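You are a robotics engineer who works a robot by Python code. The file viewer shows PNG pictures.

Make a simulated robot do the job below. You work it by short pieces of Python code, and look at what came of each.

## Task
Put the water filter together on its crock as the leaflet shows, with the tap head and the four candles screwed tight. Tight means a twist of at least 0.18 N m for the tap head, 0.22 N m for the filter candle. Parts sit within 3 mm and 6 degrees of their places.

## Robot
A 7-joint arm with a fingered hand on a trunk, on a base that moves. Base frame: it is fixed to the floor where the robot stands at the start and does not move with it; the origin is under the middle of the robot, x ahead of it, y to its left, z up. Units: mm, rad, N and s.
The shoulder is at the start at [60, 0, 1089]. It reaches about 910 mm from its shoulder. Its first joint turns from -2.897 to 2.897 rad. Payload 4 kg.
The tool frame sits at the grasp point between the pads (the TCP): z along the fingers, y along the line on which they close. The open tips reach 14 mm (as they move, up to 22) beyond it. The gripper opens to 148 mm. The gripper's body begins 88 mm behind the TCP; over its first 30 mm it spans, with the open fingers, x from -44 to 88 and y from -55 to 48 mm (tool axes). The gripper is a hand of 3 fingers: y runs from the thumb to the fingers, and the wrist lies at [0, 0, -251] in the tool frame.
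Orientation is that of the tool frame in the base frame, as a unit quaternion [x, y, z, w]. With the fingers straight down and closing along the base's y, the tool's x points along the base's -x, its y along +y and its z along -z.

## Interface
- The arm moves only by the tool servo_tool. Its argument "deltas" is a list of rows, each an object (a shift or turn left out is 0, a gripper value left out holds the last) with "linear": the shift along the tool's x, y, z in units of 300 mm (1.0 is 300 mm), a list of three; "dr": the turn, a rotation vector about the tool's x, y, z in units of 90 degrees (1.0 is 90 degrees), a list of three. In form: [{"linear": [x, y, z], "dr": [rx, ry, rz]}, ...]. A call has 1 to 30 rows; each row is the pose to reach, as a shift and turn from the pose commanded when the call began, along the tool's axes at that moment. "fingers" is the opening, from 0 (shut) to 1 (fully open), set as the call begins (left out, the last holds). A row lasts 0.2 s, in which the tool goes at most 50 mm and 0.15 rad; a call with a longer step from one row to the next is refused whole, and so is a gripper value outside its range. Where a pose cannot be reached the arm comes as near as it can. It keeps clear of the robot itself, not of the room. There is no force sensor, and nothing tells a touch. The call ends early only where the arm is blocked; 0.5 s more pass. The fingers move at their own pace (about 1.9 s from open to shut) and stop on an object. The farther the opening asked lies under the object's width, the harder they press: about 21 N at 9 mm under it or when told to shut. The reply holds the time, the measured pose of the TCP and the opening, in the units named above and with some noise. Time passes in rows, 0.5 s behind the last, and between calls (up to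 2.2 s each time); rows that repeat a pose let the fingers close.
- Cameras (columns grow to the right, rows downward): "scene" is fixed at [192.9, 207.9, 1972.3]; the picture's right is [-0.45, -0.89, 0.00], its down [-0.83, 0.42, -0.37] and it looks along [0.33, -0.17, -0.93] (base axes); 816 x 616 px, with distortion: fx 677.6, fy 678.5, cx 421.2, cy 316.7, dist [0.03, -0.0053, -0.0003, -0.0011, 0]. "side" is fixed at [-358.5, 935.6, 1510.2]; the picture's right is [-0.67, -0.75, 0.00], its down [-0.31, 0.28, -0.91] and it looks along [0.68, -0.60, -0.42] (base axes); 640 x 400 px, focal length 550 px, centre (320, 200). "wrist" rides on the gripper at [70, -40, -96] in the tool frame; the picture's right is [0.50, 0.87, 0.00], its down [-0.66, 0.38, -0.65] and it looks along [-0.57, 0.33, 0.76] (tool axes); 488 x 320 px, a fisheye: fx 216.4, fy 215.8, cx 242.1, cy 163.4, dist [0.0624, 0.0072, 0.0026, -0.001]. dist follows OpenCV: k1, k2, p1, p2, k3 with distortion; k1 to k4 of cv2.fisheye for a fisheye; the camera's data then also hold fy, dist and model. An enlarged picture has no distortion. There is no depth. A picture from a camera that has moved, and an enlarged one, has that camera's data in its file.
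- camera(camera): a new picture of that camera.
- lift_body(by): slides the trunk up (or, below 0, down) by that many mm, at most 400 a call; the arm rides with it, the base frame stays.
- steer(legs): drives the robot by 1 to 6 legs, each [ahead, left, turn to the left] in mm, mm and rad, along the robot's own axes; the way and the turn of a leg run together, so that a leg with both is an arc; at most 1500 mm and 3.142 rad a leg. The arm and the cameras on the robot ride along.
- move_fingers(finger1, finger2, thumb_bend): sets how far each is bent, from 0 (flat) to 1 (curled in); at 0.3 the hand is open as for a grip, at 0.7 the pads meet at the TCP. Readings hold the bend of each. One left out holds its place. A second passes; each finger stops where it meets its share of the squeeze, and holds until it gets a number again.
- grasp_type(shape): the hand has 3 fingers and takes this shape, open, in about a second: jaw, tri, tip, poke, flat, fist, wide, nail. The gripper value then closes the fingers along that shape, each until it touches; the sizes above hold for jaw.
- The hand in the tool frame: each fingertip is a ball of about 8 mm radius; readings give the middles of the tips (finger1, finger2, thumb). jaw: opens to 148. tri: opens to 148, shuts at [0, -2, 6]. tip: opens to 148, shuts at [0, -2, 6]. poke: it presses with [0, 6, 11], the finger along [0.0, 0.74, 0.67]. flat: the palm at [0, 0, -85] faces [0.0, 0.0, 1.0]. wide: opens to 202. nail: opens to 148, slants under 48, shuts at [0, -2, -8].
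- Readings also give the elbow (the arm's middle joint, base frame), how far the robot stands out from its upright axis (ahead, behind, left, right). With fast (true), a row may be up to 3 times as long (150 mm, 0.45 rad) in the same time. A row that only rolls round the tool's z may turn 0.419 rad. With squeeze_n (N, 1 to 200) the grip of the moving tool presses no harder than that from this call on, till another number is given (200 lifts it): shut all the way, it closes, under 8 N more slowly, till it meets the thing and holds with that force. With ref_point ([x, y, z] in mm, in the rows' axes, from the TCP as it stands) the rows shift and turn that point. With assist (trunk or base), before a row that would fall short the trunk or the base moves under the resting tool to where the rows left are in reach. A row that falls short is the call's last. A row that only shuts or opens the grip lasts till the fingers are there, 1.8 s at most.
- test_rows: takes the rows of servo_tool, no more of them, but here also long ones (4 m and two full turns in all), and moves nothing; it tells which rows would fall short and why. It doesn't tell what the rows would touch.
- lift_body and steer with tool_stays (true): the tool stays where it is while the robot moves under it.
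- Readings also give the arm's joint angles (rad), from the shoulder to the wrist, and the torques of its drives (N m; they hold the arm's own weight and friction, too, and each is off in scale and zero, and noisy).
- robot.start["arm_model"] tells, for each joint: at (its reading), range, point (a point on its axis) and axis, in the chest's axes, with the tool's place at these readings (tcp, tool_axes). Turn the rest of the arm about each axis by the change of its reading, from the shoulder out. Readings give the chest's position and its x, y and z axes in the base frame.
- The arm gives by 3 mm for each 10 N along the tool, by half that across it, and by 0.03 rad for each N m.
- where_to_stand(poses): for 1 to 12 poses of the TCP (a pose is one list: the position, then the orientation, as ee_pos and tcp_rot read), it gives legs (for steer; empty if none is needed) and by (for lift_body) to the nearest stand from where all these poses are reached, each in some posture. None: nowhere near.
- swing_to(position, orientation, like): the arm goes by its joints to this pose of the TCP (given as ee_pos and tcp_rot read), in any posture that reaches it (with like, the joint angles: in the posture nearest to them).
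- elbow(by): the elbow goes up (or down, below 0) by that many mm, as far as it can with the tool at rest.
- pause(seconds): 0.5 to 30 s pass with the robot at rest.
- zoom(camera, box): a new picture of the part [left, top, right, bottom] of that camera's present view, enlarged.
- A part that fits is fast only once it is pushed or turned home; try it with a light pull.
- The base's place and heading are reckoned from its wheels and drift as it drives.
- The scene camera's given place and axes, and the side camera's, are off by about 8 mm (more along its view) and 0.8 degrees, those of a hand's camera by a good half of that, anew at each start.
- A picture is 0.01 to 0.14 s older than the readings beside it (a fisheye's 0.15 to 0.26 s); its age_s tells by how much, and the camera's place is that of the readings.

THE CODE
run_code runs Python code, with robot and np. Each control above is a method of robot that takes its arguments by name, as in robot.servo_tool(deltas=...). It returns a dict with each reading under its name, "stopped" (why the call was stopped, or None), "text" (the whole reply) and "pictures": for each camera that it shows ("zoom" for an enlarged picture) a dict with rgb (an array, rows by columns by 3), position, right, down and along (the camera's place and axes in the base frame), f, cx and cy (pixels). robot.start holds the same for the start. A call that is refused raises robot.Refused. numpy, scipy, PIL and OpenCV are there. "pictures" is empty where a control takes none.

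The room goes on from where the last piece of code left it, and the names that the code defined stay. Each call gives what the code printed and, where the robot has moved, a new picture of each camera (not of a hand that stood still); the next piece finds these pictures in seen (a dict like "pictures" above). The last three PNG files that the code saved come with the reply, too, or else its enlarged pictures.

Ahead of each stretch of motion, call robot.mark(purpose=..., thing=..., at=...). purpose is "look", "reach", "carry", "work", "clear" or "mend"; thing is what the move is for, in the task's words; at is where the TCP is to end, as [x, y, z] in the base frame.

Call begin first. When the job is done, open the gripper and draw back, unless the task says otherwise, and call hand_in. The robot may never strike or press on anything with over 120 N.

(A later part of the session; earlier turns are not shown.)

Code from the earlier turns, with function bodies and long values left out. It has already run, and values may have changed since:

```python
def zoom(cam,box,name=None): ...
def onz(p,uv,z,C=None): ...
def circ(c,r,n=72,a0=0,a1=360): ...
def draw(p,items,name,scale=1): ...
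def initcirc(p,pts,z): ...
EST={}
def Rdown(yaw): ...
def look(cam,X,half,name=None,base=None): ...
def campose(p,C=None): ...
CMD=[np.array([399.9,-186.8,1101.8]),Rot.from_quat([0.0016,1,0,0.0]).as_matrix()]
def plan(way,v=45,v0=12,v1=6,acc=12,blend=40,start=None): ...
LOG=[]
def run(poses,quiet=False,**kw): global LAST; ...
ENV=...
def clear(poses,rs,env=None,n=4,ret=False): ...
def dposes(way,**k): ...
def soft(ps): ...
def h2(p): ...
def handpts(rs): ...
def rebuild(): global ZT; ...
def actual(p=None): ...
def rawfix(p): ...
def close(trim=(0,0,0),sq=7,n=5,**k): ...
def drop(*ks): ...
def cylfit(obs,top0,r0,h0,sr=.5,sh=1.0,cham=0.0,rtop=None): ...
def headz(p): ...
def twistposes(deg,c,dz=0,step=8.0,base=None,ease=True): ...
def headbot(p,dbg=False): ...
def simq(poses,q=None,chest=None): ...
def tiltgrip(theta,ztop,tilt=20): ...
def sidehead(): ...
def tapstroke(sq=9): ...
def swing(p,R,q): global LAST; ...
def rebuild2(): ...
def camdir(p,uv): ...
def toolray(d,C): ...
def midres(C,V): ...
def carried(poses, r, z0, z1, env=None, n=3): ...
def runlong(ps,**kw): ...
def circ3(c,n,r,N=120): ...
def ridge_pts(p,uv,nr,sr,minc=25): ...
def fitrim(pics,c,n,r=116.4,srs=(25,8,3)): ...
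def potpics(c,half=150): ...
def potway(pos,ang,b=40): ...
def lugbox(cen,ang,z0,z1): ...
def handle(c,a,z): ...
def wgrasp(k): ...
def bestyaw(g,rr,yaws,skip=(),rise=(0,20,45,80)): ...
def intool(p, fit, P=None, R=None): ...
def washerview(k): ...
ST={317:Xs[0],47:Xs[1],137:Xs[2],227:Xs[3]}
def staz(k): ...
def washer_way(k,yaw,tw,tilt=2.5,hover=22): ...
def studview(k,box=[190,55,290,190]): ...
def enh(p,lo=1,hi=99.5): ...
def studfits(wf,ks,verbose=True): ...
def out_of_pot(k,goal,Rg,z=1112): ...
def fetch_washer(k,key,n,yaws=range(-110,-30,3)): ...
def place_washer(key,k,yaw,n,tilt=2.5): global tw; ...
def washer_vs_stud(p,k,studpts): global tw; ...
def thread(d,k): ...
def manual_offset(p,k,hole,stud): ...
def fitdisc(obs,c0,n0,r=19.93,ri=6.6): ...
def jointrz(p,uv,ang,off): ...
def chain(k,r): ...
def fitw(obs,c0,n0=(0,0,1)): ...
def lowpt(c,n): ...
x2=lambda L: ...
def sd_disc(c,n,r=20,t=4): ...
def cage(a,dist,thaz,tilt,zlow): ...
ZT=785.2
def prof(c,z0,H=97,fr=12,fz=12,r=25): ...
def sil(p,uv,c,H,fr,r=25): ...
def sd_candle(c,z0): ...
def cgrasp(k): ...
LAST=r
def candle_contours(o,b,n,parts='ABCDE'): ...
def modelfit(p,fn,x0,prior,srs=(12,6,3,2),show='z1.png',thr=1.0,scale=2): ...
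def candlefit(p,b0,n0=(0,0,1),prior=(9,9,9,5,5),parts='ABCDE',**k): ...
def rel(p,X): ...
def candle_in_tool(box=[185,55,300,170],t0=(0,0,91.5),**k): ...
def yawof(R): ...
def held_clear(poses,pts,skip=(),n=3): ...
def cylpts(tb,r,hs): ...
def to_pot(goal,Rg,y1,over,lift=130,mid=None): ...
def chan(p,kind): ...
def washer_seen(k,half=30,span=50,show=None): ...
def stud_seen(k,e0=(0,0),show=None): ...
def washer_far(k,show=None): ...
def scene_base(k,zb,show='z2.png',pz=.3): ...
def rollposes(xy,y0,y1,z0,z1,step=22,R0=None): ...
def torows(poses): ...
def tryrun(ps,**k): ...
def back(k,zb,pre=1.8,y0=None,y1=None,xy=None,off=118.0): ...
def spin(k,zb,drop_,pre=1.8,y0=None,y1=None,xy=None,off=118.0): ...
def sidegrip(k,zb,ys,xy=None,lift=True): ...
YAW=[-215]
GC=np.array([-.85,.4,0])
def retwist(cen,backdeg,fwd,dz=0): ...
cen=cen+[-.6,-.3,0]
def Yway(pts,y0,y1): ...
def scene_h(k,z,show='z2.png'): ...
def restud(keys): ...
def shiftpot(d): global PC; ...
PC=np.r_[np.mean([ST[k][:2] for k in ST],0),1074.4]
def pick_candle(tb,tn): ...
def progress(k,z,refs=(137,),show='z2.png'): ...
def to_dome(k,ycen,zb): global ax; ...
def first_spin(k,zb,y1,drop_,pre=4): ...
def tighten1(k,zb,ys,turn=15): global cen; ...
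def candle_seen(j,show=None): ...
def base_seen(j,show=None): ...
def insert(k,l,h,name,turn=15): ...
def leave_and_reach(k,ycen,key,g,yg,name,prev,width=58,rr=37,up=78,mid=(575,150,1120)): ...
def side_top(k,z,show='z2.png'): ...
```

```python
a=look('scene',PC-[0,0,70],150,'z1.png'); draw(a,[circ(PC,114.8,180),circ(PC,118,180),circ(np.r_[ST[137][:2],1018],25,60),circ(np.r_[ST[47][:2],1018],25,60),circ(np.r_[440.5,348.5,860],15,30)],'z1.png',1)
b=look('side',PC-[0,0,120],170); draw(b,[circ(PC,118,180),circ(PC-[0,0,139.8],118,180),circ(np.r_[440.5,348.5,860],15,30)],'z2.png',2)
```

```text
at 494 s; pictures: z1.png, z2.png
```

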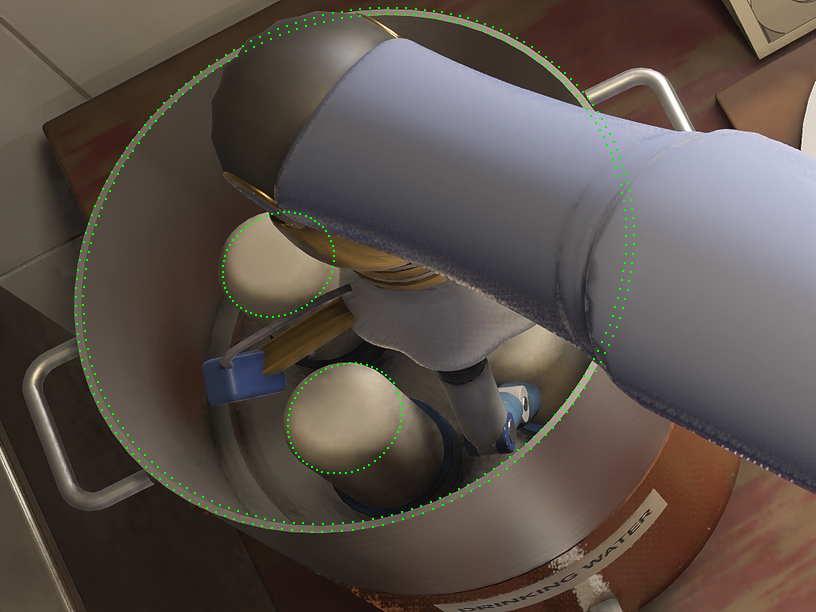

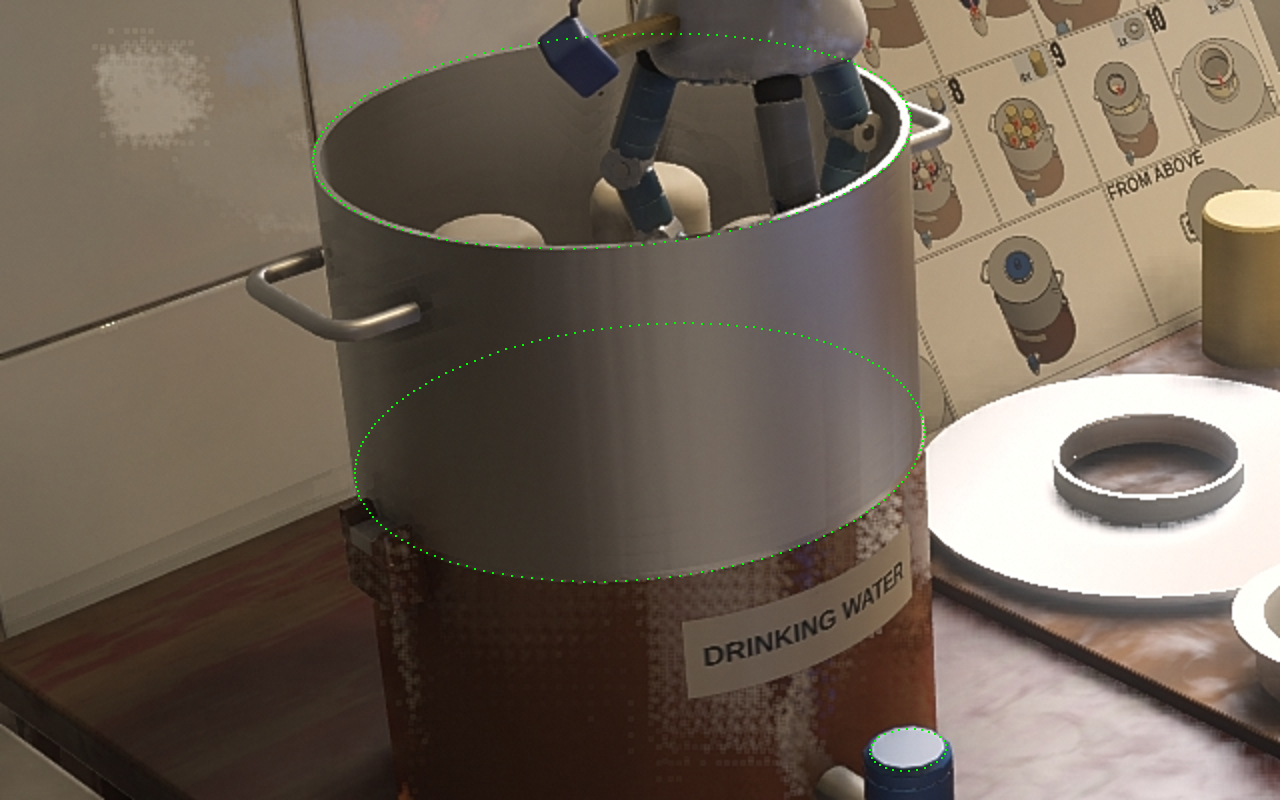

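```python
print(clear([twistposes(-4,cen)[-1]],28,ret=True)[:2])
run(twistposes(-4,cen,step=2)); YAW[0]-=4
```

```text
[(3.4, 'pot2', 'f1p', 0), (14.6, 'hb', 'f1m', 0)]
t 495.4 pos [ 570.1  314.4 1021.9] err [ 0.17 -0.14 -1.9 ] rot err deg [-0.03 -0.16  0.62] w 44.1 stop None
   q [-0.817, 0.534, -0.216, 1.627, 0.131, 0.993, 0.979] tau [0.24, -14.75, -0.84, -6.75, 0.17, -0.2, 0.2] chest z 1147.3
   tips [[24.9, 8.9, 4.0], [-21.3, 17.6, 4.4], [-0.4, -27.1, 3.8]] bend [0.61, 0.61, 0.58]
at 495 s; pictures: scene, wrist, side
```

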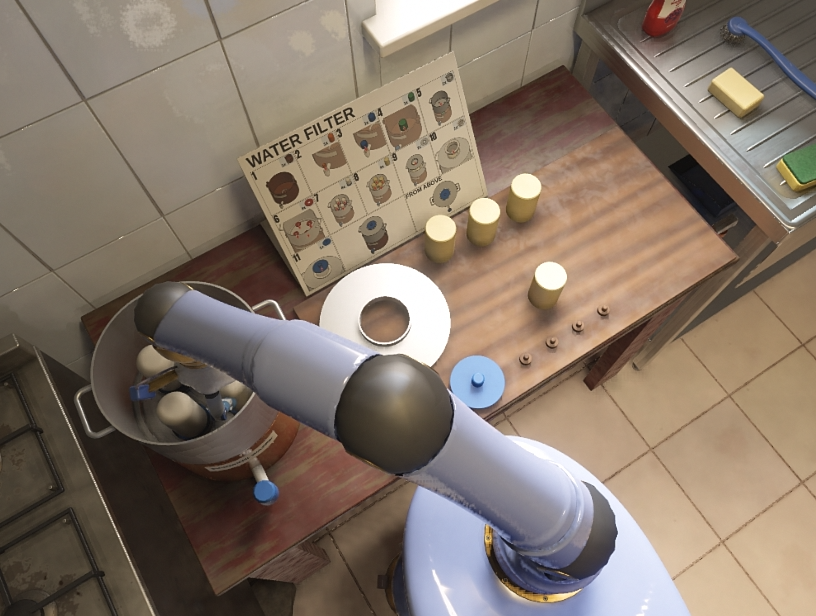

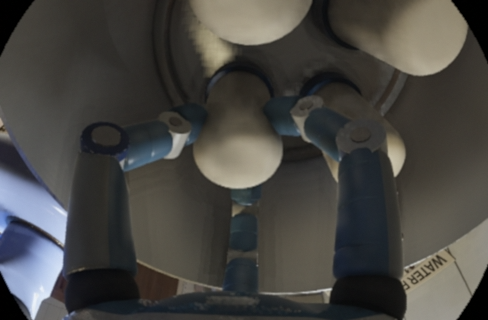

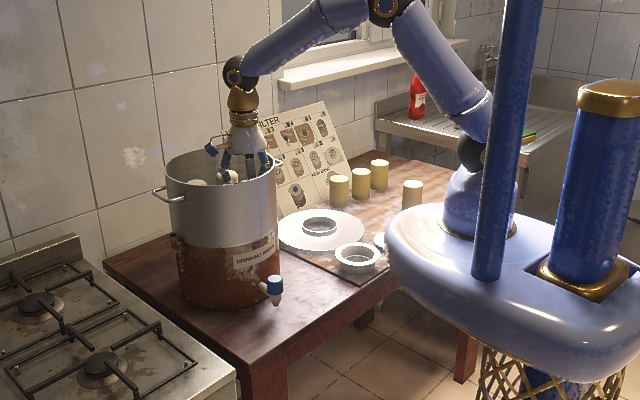

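```python
p=zoom('wrist',[150,50,330,230]); draw(enh(p),[],'z1.png',2)
a=look('scene',ST[227]+[0,0,75],55,'z2.png')
for l in LOG[-60:]:
    if l[2]['width']>41 and l[2]['width']<48 and l[0][2]<1026 and l[0][2]>1000:
        t=np.array(l[2]['fingertips']); print(l[2]['time_s'],l[0].round(1),'w',l[2]['width'],'r',np.hypot(*(t[:,:2]-GC[:2]).T).round(1),'ang',np.degrees(np.arctan2(t[:2,1],t[:2,0])).round(0),'z',t[:,2],l[2]['joint torques'],l[2]['ee_pos'][2])
```

```text
315.5 [ 649.4  397.9 1025.7] w 42.4 r [27.6 25.8 25.7] ang [ 20. 146.] z [4.1 4.9 3.5] [0.46, -18.72, -0.7, -6.58, 0.09, -0.66, 0.23] 1026.0
318.8 [ 649.4  397.9 1025.1] w 44.6 r [28.6 27.8 28.5] ang [ 20. 145.] z [4.7 5.  5.1] [1.26, -18.01, -0.68, -6.77, -0.16, -0.52, 0.43] 1025.2
319.5 [ 649.4  397.9 1025.1] w 44.8 r [27.3 28.1 29. ] ang [ 26. 146.] z [5.3 5.3 5.3] [1.75, -17.6, -0.77, -6.37, -0.31, -0.14, 0.39] 1025.1
375.1 [ 651.3  316.6 1023.8] w 45.9 r [30.8 28.7 28.7] ang [ 28. 148.] z [5.4 4.8 5.3] [-0.08, -16.62, -0.59, -5.78, 0.33, -0.27, 0.25] 1023.8
378.6 [ 651.3  316.7 1023.8] w 46.8 r [31.4 28.9 28.4] ang [ 21. 145.] z [5.7 5.2 4.8] [1.01, -18.1, -1.26, -7.69, 0.09, -1.08, 0.48] 1023.3
428.6 [ 568.3  394.8 1023.8] w 45.3 r [29.9 29.  29.3] ang [ 27. 146.] z [5.2 5.1 4.5] [1.66, -15.04, -3.53, -5.41, -0.44, -0.41, 0.32] 1022.8
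431.9 [ 568.3  394.9 1023.8] w 45.7 r [28.9 28.  30.3] ang [ 22. 142.] z [5.1 5.3 5.2] [0.43, -16.97, -2.2, -6.62, 0.41, -0.35, 0.37] 1023.0
486.4 [ 569.9  314.5 1023.8] w 44.1 r [30.1 30.7 29.5] ang [ 29. 149.] z [4.4 6.4 6.4] [-0.23, -13.7, -0.2, -6.52, 0.4, -0.63, 0.22] 1023.6
489.8 [ 569.9  314.5 1023.8] w 42.6 r [29.8 26.8 27.6] ang [ 19. 144.] z [4.8 6.2 4.9] [0.78, -15.47, -1.48, -7.05, 0.02, -0.92, 0.31] 1022.7
493.4 [ 569.9  314.5 1023.8] w 44.7 r [28.6 27.2 28.9] ang [ 24. 144.] z [5.5 4.3 5.3] [1.03, -15.55, -1.47, -7.22, 0.13, -0.67, 0.23] 1021.9
495.4 [ 569.9  314.5 1023.8] w 44.1 r [27.1 26.7 27.5] ang [ 20. 140.] z [4.  4.4 3.8] [0.24, -14.75, -0.84, -6.75, 0.17, -0.2, 0.2] 1021.9
at 495 s; pictures: z1.png, z2.png
```

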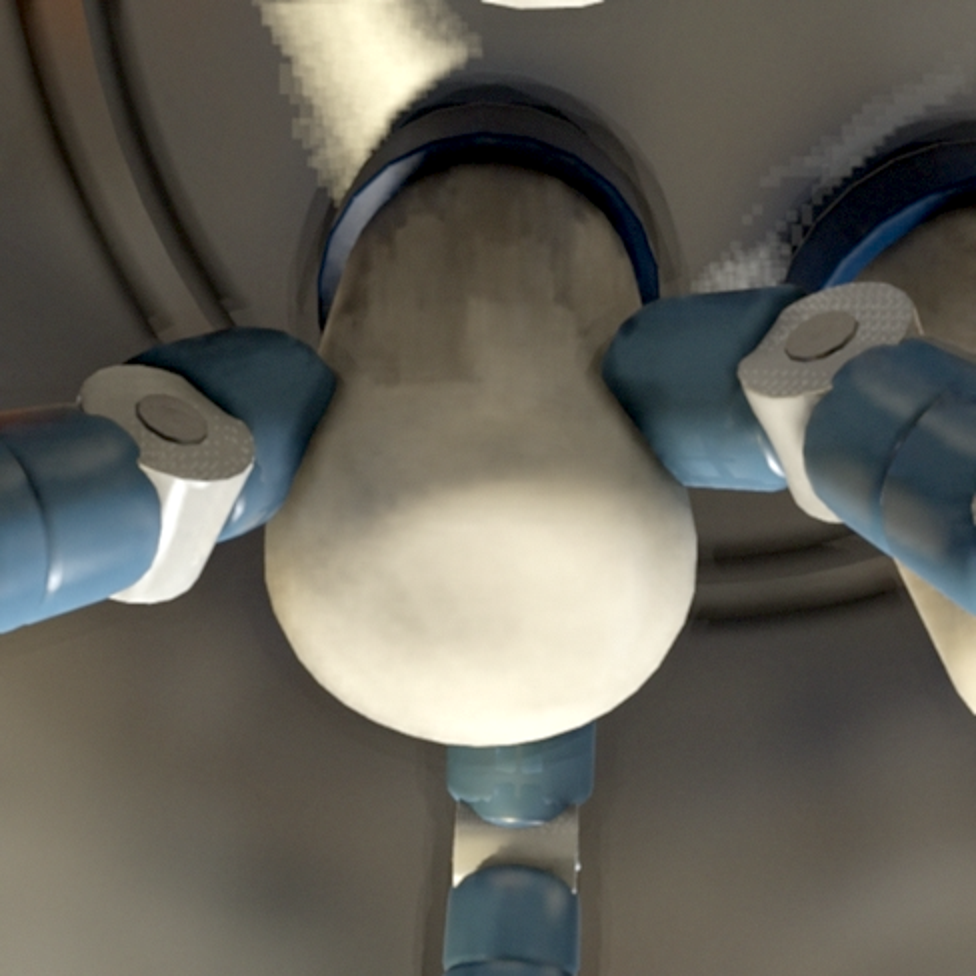

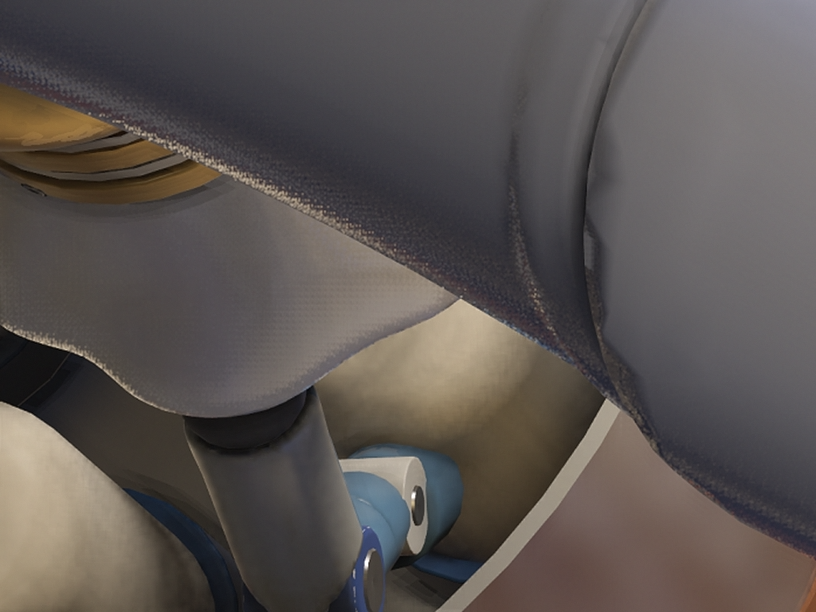

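```python
print([robot.pause(seconds=.5)['joint torques'][6] for i in range(3)])
def base_view(k,name):
    q=zoom('wrist',[205,55,277,127]); draw(enh(q),[],name,2); return q
bv0=base_view(227,'z1.png')
```

```text
[0.21, 0.24, 0.28]
at 497 s; pictures: scene, wrist, side, z1.png
```

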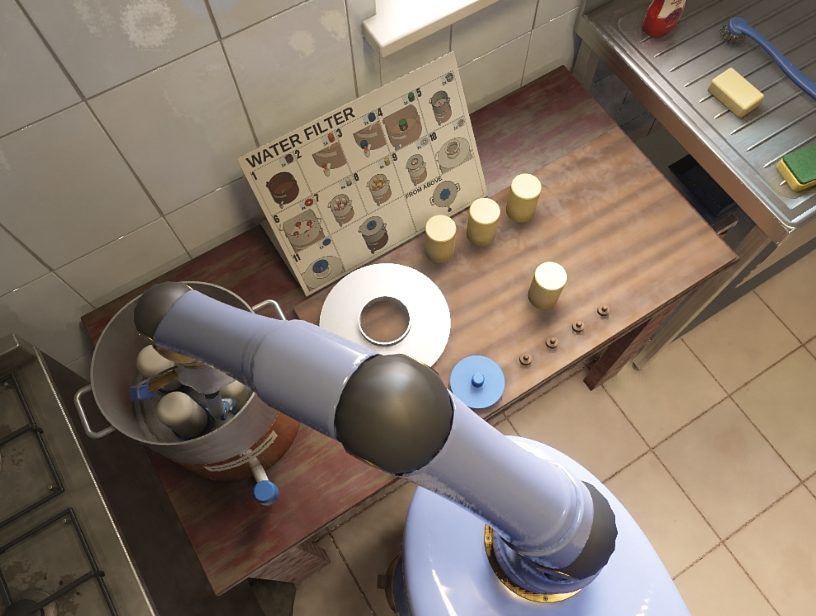

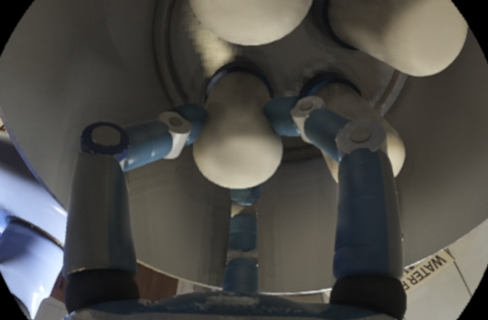

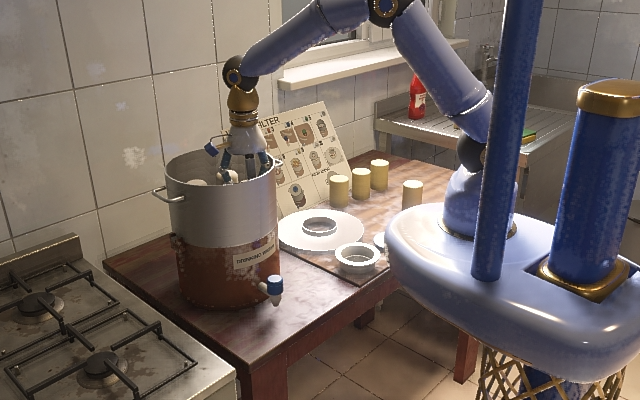

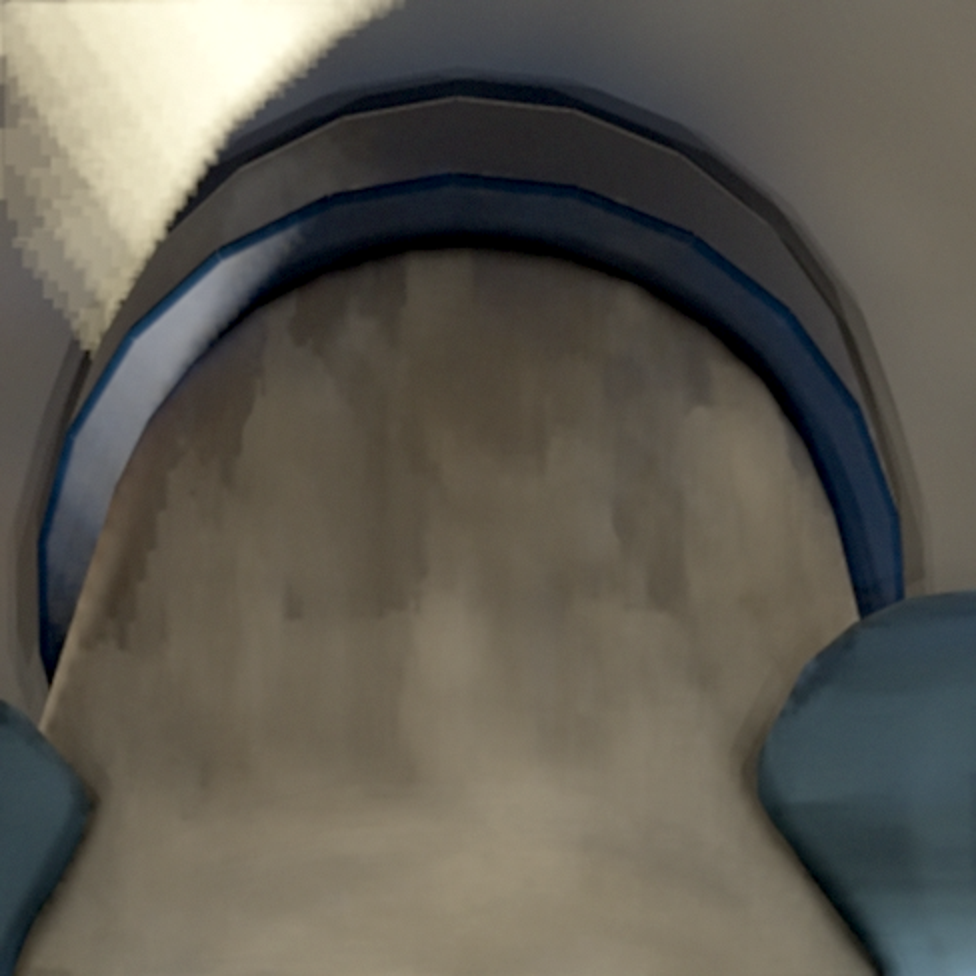

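```python
def phase(q,pts,k):
    P,R=actual(q); c,r=initcirc(q,h2(pts),949.0); X=onz(q,h2(pts),949.0); a=np.degrees(np.arctan2(X[:,1]-c[1],X[:,0]-c[0]))
    ph=np.degrees(np.angle(np.exp(1j*np.radians(a)*20).mean()))/20; print('  facets at',np.sort(a%360).round(1),'phase',round(ph,1),'r',round(r,2)); return ph
ph0=phase(bv0,[(452,175),(578,187),(693,235),(790,310),(858,405),(900,520),(328,198),(220,252),(132,335),(68,435),(42,540)],227)
P,R=CMD[0].copy(),CMD[1].copy()
ps=twistposes(19.5,cen,step=6); ps=[ps[0]]+[(a-[0,0,6*(i+1)/len(ps)],b) for i,(a,b) in enumerate(ps)]
print(clear(ps[-1:],33,ret=True)[:3])
run(ps,fingers=50/148,quiet=True); YAW[0]+=19.5
P,R=CMD[0].copy(),CMD[1].copy()
r=run([(P,R)]*3+[(P-[0,0,.5],R)]+twistposes(-18,cen,step=3.5,base=(P-[0,0,.5],R)),fingers=0.0,squeeze_n=200); YAW[0]-=18
bv1=base_view(227,'z1.png')
```

```text
facets at [ 22.3  38.4  53.2  68.2  83.2  98.2 113.3 128.  143.2 158.5 172.9] phase -0.4 r 29.16
[(0.7, 'pot2', 'f2p', 0), (16.5, 'on137', 'f0d', 0), (17.6, 'hb', 'f1m', 0)]
t 501.4 pos [ 570.4  313.2 1017.6] err [ 0.49 -1.34  0.3 ] rot err deg [-0.09  0.35  0.77] w 47.0 stop None
   q [-0.806, 0.545, -0.202, 1.628, 0.126, 0.988, 0.953] tau [0.11, -13.74, -0.43, -6.21, 0.59, -0.58, 0.45] chest z 1147.3
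   tips [[27.5, 5.7, 3.4], [-19.0, 21.2, 4.3], [-0.3, -28.7, 4.4]] bend [0.6, 0.6, 0.57]
at 501 s; pictures: scene, wrist, side, z1.png
```

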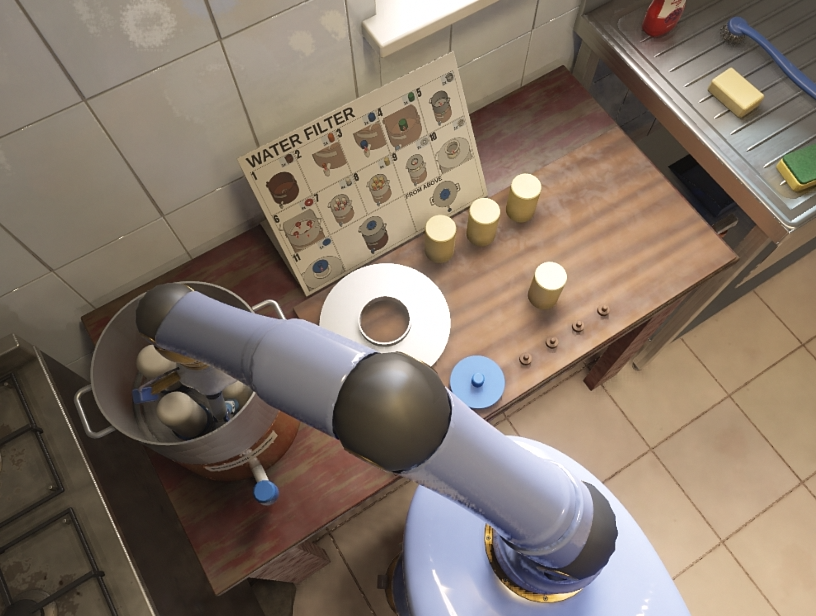

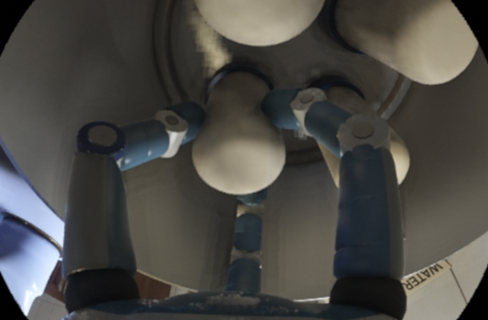

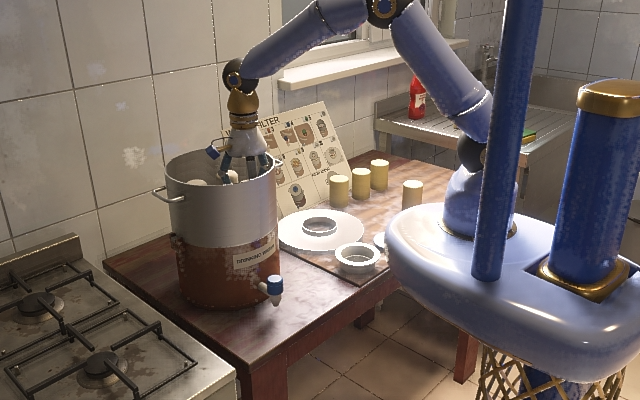

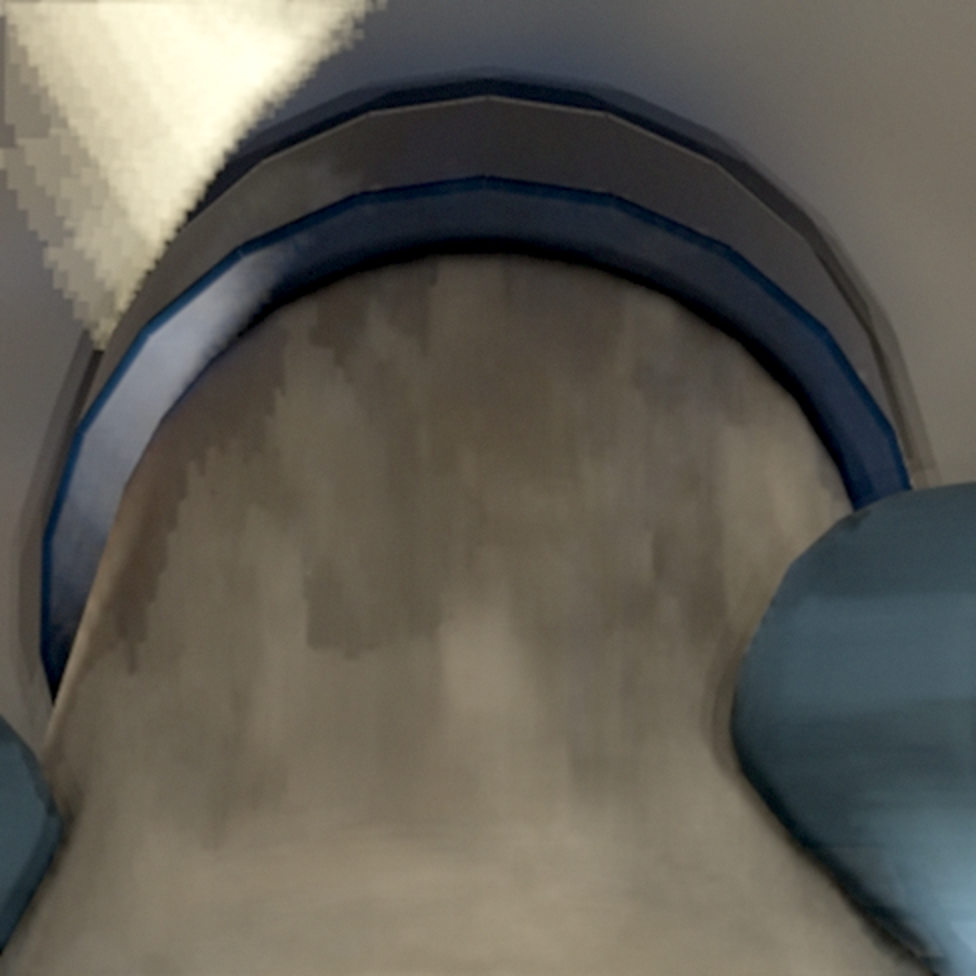

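```python
ENV['on227']=sd_candle(ST[227],932); HS=85.6
def sgrasp(k): return np.r_[EST[k][:2],ZT+HS-14+10.5]
for k in ('sl4','sl1','sl2','sl3'): print(k,end=' '); bestyaw(sgrasp(k),41,range(-130,10,4),skip=('tray',k))
def sleeve_contours(o,b,n,parts='TAD'):
    n=n/np.linalg.norm(n); v=o-b; hz=v@n; u=v-hz*n; D=np.linalg.norm(u); u/=D; w=np.cross(n,u)
    pt=lambda r,h,a:b+np.outer(h+0*a,n)+np.outer(r*np.cos(a),u)+np.outer(r*np.sin(a),w); L=[]; a0=np.arccos(29/D)
    if 'T' in parts: L.append(pt(26.95,HS,np.linspace(-np.pi,np.pi,48,endpoint=False)+.06))
    if 'A' in parts: L.append(pt(28.95,0.1,np.linspace(-a0+.1,a0-.1,28)))
    if 'D' in parts:
        for s in (-1,1): L.append(pt(28.95,np.linspace(8,58,10),s*a0*np.ones(10)))
    return L
def sleevefit(p,b0,n0=(0,0,1),prior=(9,9,9,5,5),parts='TAD',**k):
    o,_=campose(p); nn=lambda v:np.array([v[3]/100,v[4]/100,1])/np.linalg.norm([v[3]/100,v[4]/100,1])
    x=modelfit(p,lambda v:sleeve_contours(o,v[:3],nn(v),parts),[*b0,100*n0[0]/n0[2],100*n0[1]/n0[2]],prior,**k)
    return x[:3],nn(x)
def sleeve_in_tool(box=[165,55,315,205],t0=(0,0,82),**k):
    p=zoom('wrist',box); P,R=actual(p); b,n=sleevefit(p,P+R@np.array(t0),-R[:,2],**k); tb=R.T@(b-P); tn=R.T@n
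    print('  sleeve in tool: bottom',tb.round(2),'at tips',(tb+tn*71.6).round(2),'tilt',np.degrees(np.arccos(-tn[2])).round(2)); return tb,tn,p
yg=-80
leave_and_reach(227,-102.7,'sl4',sgrasp('sl4')-Rdown(yg)@GC,yg,'yellow sleeve 1','filter candle 4',width=60,rr=38,up=90,mid=(555,110,1110))
tb,tn,p=sleeve_in_tool(prior=(5,5,2,.2,.2))
zs_=look('scene',PC-[0,0,100],120,'z2.png')
for k in (47,317,137,227):
    sc2=look('scene',ST[k]+[0,0,45],70); bb,nn=candlefit(sc2,np.r_[ST[k][:2],932],prior=(3,3,.2,1,1),show=None); print('candle',k,bb-np.r_[ST[k][:2],932],nn.round(3))
```

```text
sl4 [(71.0, -26, 'pin2', 'f0d'), (70.2, -30, 'pin3', 'f2d'), (69.2, -22, 'pin2', 'f0d')]
sl1 [(38.3, -62, 'sl2', 'f2d'), (36.3, -66, 'sl2', 'f1d'), (35.0, -58, 'sl2', 'f2d')]
sl2 [(19.7, -22, 'sl3', 'f2d'), (18.4, -26, 'sl1', 'f0d'), (17.1, -18, 'sl3', 'f2d')]
sl3 [(43.6, 6, 'sl2', 'f0d'), (43.6, -114, 'sl2', 'f2d'), (41.8, -110, 'sl2', 'f0d')]
[(4.4, 'on227', 'f1d', 0), (4.6, 'pot2', 'f2p', 0), (14.9, 'hb', 'f1d', 0), (23.7, 'on137', 'f0d', 0)]
q min [-0.79  0.14 -0.44  1.45  0.05  0.6  -1.08] 
q max [ 0.37  0.76 -0.17  2.03  0.37  1.25  0.87  0.  ] 
max step [0.12 0.09 0.04 0.14 0.04 0.12 0.17]
20
t 506.3 pos [ 556.3 -249.1  867.2] err [ 0.09 -1.67 -0.1 ] rot err deg [0.16 0.01 0.14] w 61.2 stop None
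   q [0.363, 0.771, -0.319, 1.833, 0.4, 0.604, -1.112] tau [0.13, -14.85, -1.41, -3.68, 0.01, -0.03, -0.01] chest z 1147.7
   tips [[32.8, 18.5, 6.4], [-33.6, 19.1, 6.0], [-0.1, -38.1, 6.6]] bend [0.54, 0.54, 0.53]
  fit ok 0.94 rms 0.45 sd [0.05 0.05 0.05 0.07 0.06]
  sleeve in tool: bottom [ 0.45  0.26 82.29] at tips [ 0.69  0.17 10.7 ] tilt 0.21
  fit ok 0.86 rms 0.42 sd [0.06 0.04 0.08 0.08 0.06]
candle 47 [-0.75  1.09  0.  ] [0.01 0.   1.  ]
  fit ok 0.88 rms 0.43 sd [0.06 0.04 0.08 0.08 0.06]
candle 317 [-1.01  1.21  0.  ] [0.01 0.   1.  ]
  fit ok 0.83 rms 0.48 sd [0.05 0.04 0.08 0.09 0.07]
candle 137 [-0.82  1.45  0.01] [0.01 0.   1.  ]
  fit ok 0.73 rms 0.49 sd [0.06 0.05 0.08 0.09 0.07]
candle 227 [-2.4   0.89  0.01] [0.03 0.01 1.  ]
at 506 s; pictures: scene, wrist, side, z1.png, z2.png
```

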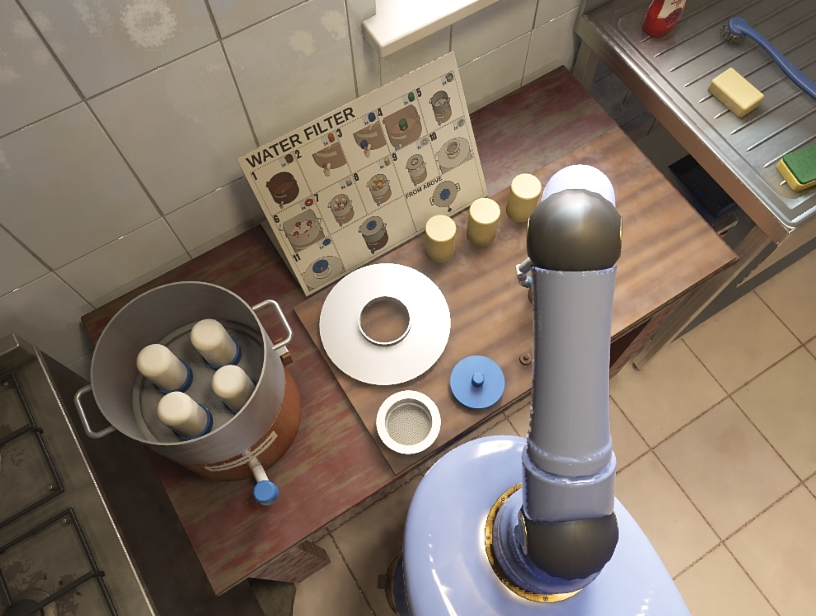

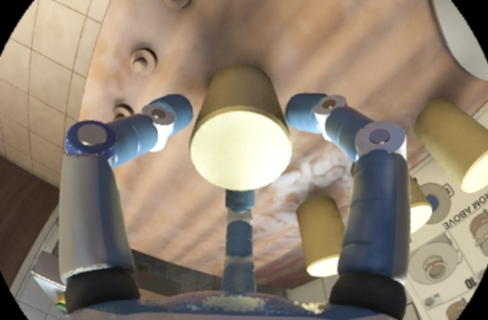

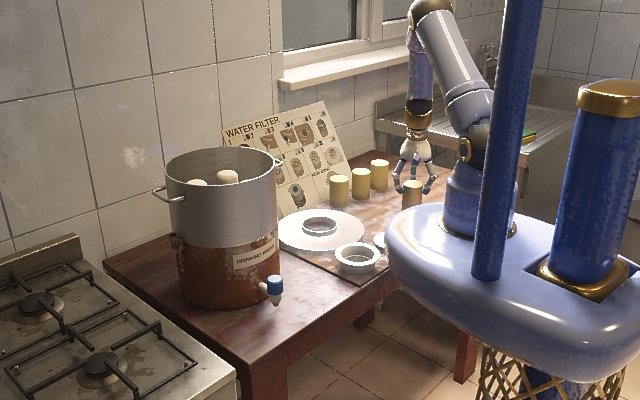

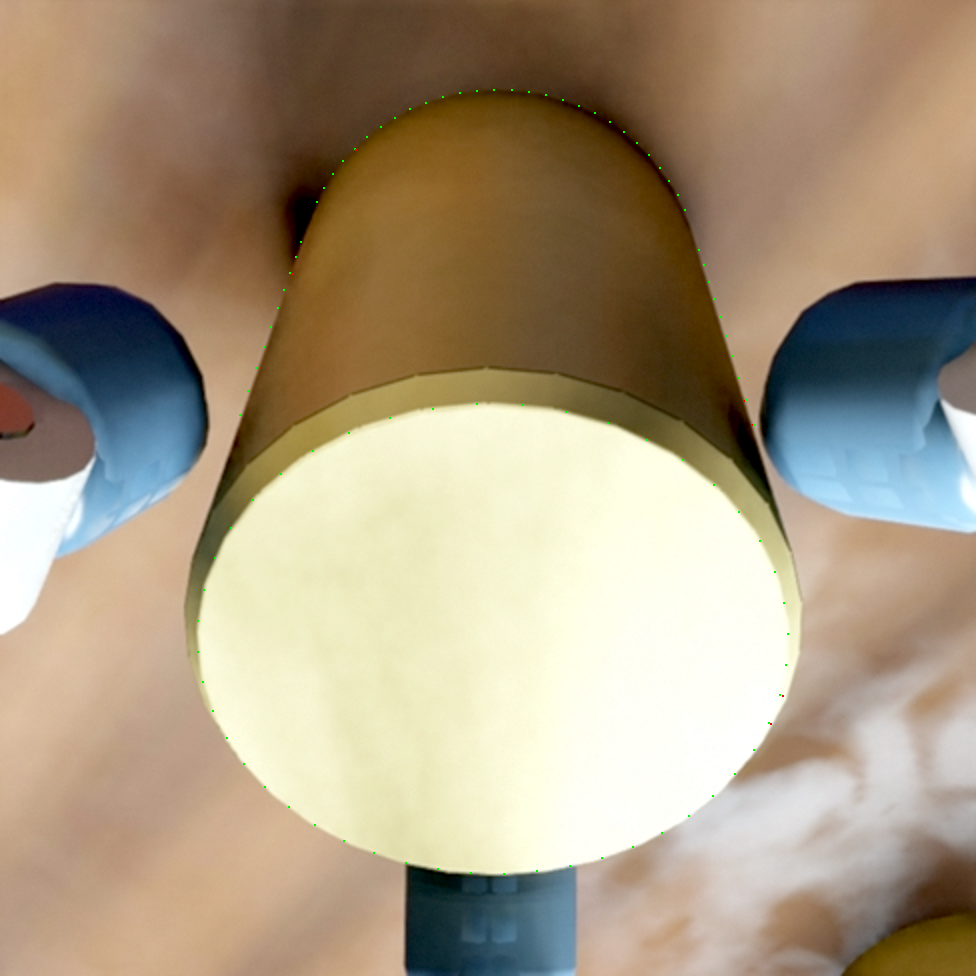

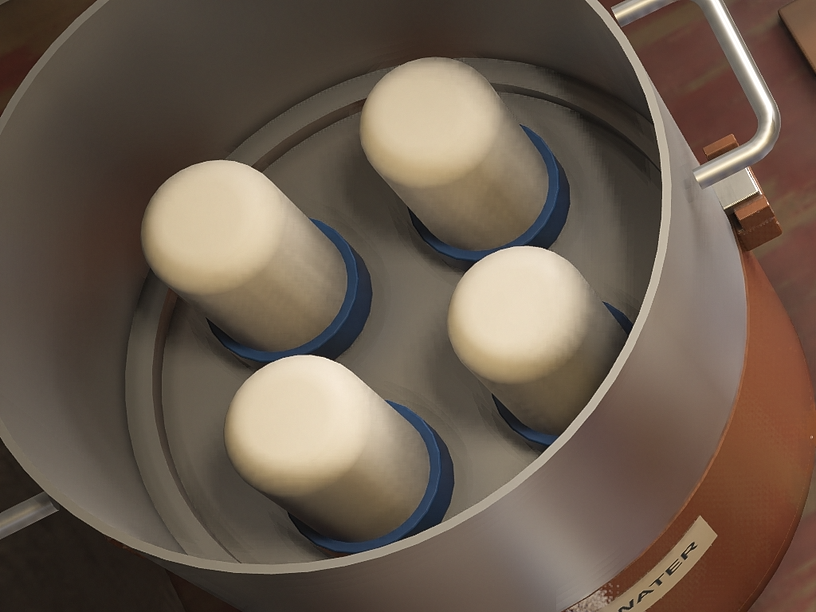

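```python
shiftpot([-.5,1.15])
def pick_sleeve(tb,tn,sq=9):
    t=tb+tn*71.6; close(CMD[1]@np.r_[(t-GC)[:2]*.9,0],sq,3,quiet=True); print('width',LAST['width'])
    return sleeve_in_tool(t0=tb,srs=(8,4,2))
def carry_sleeve(key,k,y1,name,mid,m1=(560,110)):
    global tb,tn
    drop(key); Rg=Rdown(y1); goal=np.r_[ST[k][:2],1032+10]-Rg@tb; over=1074.4+16+tb[2]
    P,R=CMD[0].copy(),CMD[1].copy(); y0=YAW[0]
    way=Yway([(P+[0,0,125],0,55),(np.r_[m1,over+8],.55,110),(np.r_[mid,over+4],.95,45),(goal+[0,0,16],1,12)],y0,y1)+[(goal,Rg)]
    D=dposes(way); o=clear(D,34.5,ret=True); print(o[:3]); h=held_clear(D[3:],cylpts(tb,29,(0,40)),skip=('tray',),n=4); print(h)
    ps=soft(plan(way,v=46,v0=5,v1=2,acc=11)); print(len(ps)); Q=simq(ps)
    assert o[0][0]>3 and h[0][0]>5 and Q[:,7].max()<1 and np.hypot(*tb[:2])<3
    robot.mark(purpose='carry',thing=name,at=(goal-[0,0,92]).round().tolist())
    run(ps); YAW[0]=y1
    tb,tn,p=sleeve_in_tool(t0=tb,srs=(8,4,2)); P,R=actual(p); print('sleeve bottom - candle top',P+R@tb-np.r_[ST[k][:2],1032],'axis',(R@tn).round(3),'TCP-CMD',P-CMD[0])
    return p
tb,tn,p=pick_sleeve(tb,tn)
p=carry_sleeve('sl4',47,-42.7,'yellow sleeve 1',(612,350))
base_seen(47,'z2.png'); base_seen(137,'z3.png')
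```

```text
width 53.9
  fit ok 0.89 rms 0.39 sd [0.05 0.06 0.05 0.06 0.07]
  sleeve in tool: bottom [-0.31  0.06 81.65] at tips [ 0.31  0.06 10.05] tilt 0.5
[(39.8, 'pot2', 'f0d', 60), (61.3, 'pin3', 'f2d', 0), (61.7, 'tray', 'f0d', 0)]
[(16.0, 'on47', 57), (21.4, 'pot2', 45), (34.3, 'on137', 57), (34.4, 'on317', 57)]
24
q min [-0.68  0.09 -0.43  0.64 -0.01  0.62 -1.1 ] 
q max [ 0.35  0.89  0.02  1.96  0.39  1.63 -0.13  0.  ] 
max step [0.09 0.12 0.05 0.18 0.05 0.09 0.09]
t 512.4 pos [ 648.4  398.5 1123.2] err [ 0.3  -0.96 -0.45] rot err deg [-0.17  0.19 -0.12] w 53.7 stop None
   q [-0.696, 0.883, -0.014, 0.681, 0.01, 1.583, -0.14] tau [0.29, -18.37, 0.01, -5.82, 0.02, -0.02, -0.03] chest z 1149.0
   tips [[30.6, 16.8, 4.6], [-29.2, 16.9, 6.2], [0.3, -34.6, 4.7]] bend [0.56, 0.56, 0.56]
  fit ok 0.91 rms 0.30 sd [0.03 0.04 0.05 0.04 0.05]
  sleeve in tool: bottom [ 0.63  0.11 80.99] at tips [ 0.54 -0.09  9.39] tilt 0.18
sleeve bottom - candle top [-1.1   0.72  9.88] axis [0. 0. 1.] TCP-CMD [-0.16  0.29 -0.78]
  fit ok 0.93 rms 0.44 sd [0.02 0.02 0.02 0.02 0.02]
  base 47 seen off by [-0.87 -1.1   0.  ]
code132:4: RuntimeWarning: invalid value encountered in arccos
  a0=np.arccos(29/D); a1=np.arccos(25/D)
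Traceback (most recent call last):
  File "code174", line 3, in base_seen
    b=full('wrist'); q=look('wrist',np.r_[ST[j][:2],945],45,base=b); bb,nn=candlefit(q,np.r_[ST[j][:2],932],prior=(5,5,.05,.05,.05),parts='ABC',show=show,srs=(14,8,4,2),scale=1); print('  base',j,'seen off by',(bb-np.r_[ST[j][:2],932]).round(2)); return bb
                                                                           ~~~~~~~~~^^^^^^^^^^^^^^^^^^^^^^^^^^^^^^^^^^^^^^^^^^^^^^^^^^^^^^^^^^^^^^^^^^^^^^^^^^^^^^^^^^^^^^^^^^^^^
  File "code132", line 33, in candlefit
    x=modelfit(p,lambda v:candle_contours(o,v[:3],nn(v),parts),[*b0,100*n0[0]/n0[2],100*n0[1]/n0[2]],prior,**k)
  File "code132", line 26, in modelfit
    s=least_squares(f,x,loss='cauchy',f_scale=max(.5,sr/5),x_scale=np.minimum(prior,1)); x=s.x
  File "code132", line 25, in <lambda>
    f=lambda v:np.r_[((proj(p,np.vstack(fn(v)))[idx]-E)*N[idx]).sum(1),(v-x0)/prior]
                       ~~~~~~~~~~~~~~~~~~~~~~~~^^^^^
IndexError: arrays used as indices must be of integer (or boolean) type
at 512 s; pictures: scene, wrist, side, z1.png, z2.png
```

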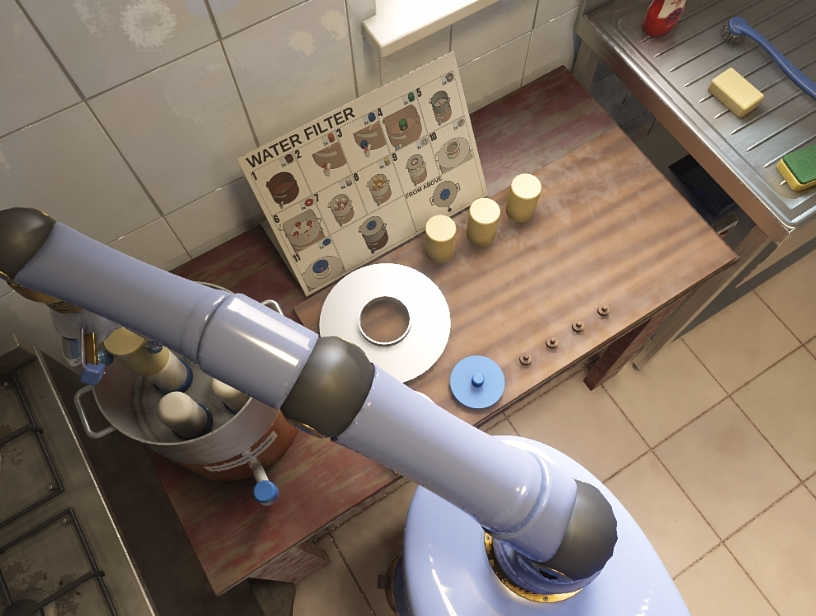

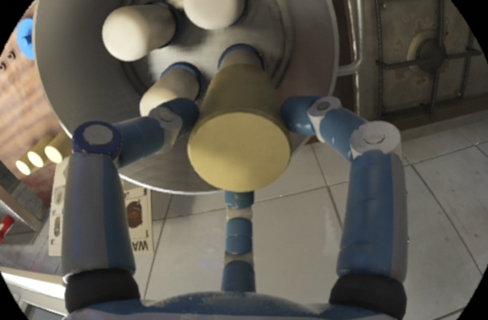

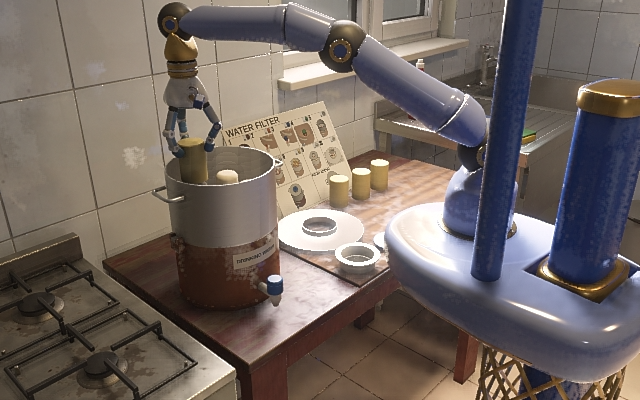

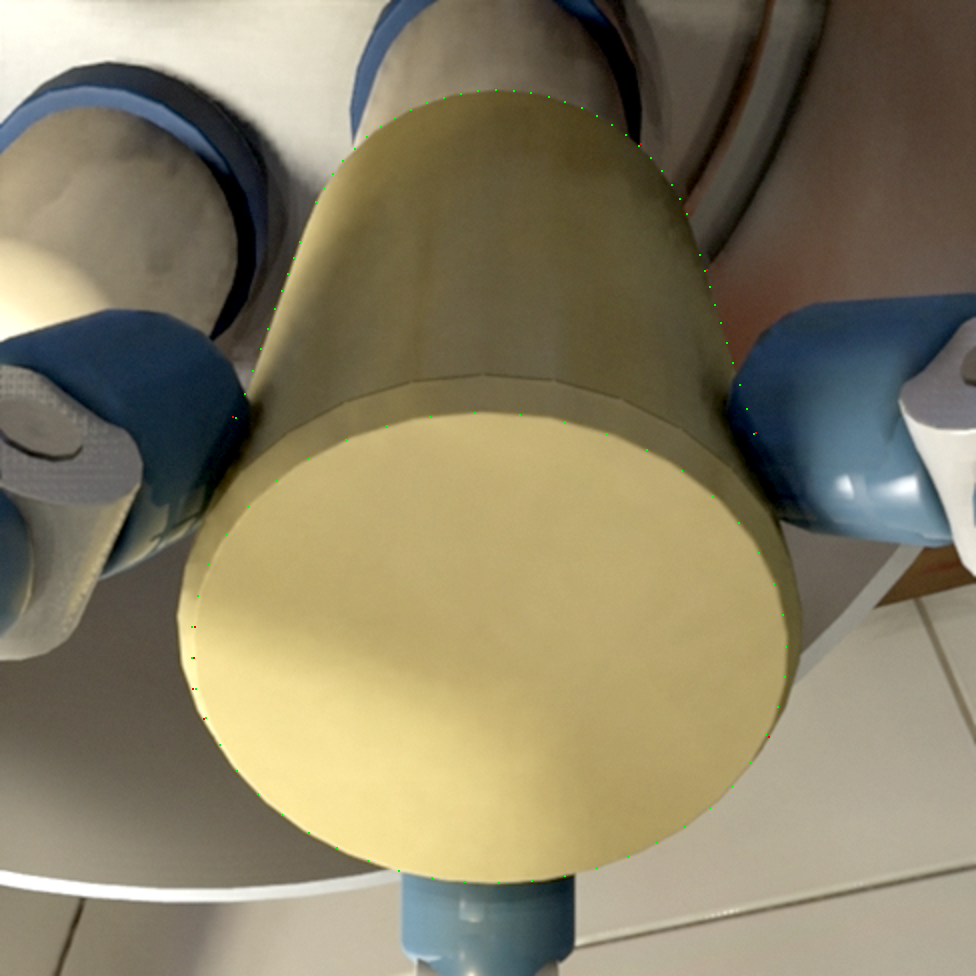

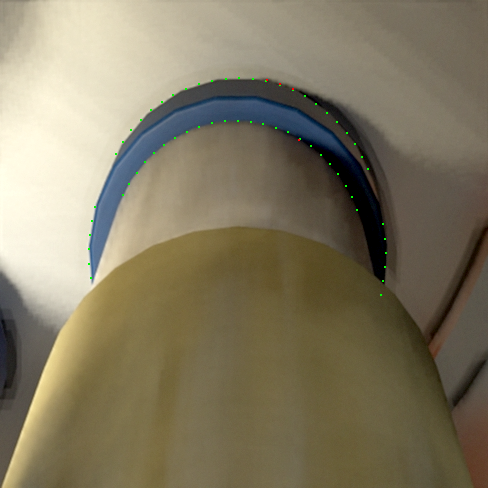

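```python
def slide_on(k,l,h,extra=.8):
    global tb,tn
    P0,R0=CMD[0].copy(),CMD[1].copy(); l=np.r_[l,0]; dz=-(h+82+extra)
    zz=[-3,-8,-14,-21,-30,-41,-53,-65,dz+17,dz+9,dz+4,dz+1.5,dz+.3,dz]
    ps=[(P0+l*min(1,.6+.4*i)+[0,0,z],R0) for i,z in enumerate(zz)]; print(clear(ps,34.5,ret=True)[:2])
    run(ps)
    t1,t2,p=sleeve_in_tool(t0=tb,srs=(8,4,2)); P,R=actual(p); print('sleeve bottom',P+R@t1-np.r_[ST[k][:2],950],'TCP-CMD',P-CMD[0]); return t1,t2
t1,t2=slide_on(47,[.2,-1.6],10)
a=look('scene',ST[47]+[0,0,35],60,'z2.png')
```

```text
[(1.1, 'on47', 'f0d', 13), (5.5, 'pot2', 'f1p', 11)]
t 515.5 pos [ 648.4  397.7 1032.2] err [ 0.1  -0.16  1.35] rot err deg [-0.26 -0.02 -0.12] w 53.8 stop None
   q [-0.695, 0.887, -0.009, 0.953, 0.005, 1.304, -0.14] tau [0.04, -14.89, 0.42, -4.69, 0.16, 0.19, -0.01] chest z 1149.1
   tips [[30.6, 16.8, 4.6], [-29.0, 16.8, 4.7], [0.4, -33.3, 5.3]] bend [0.56, 0.56, 0.56]
  fit ok 0.86 rms 0.40 sd [0.04 0.05 0.05 0.05 0.07]
  sleeve in tool: bottom [ 0.64  0.41 80.59] at tips [ 0.46 -0.01  8.99] tilt 0.38
sleeve bottom [-0.68  1.53  1.7 ] TCP-CMD [-0.39  2.37  1.45]
at 515 s; pictures: scene, wrist, side, z1.png, z2.png
```

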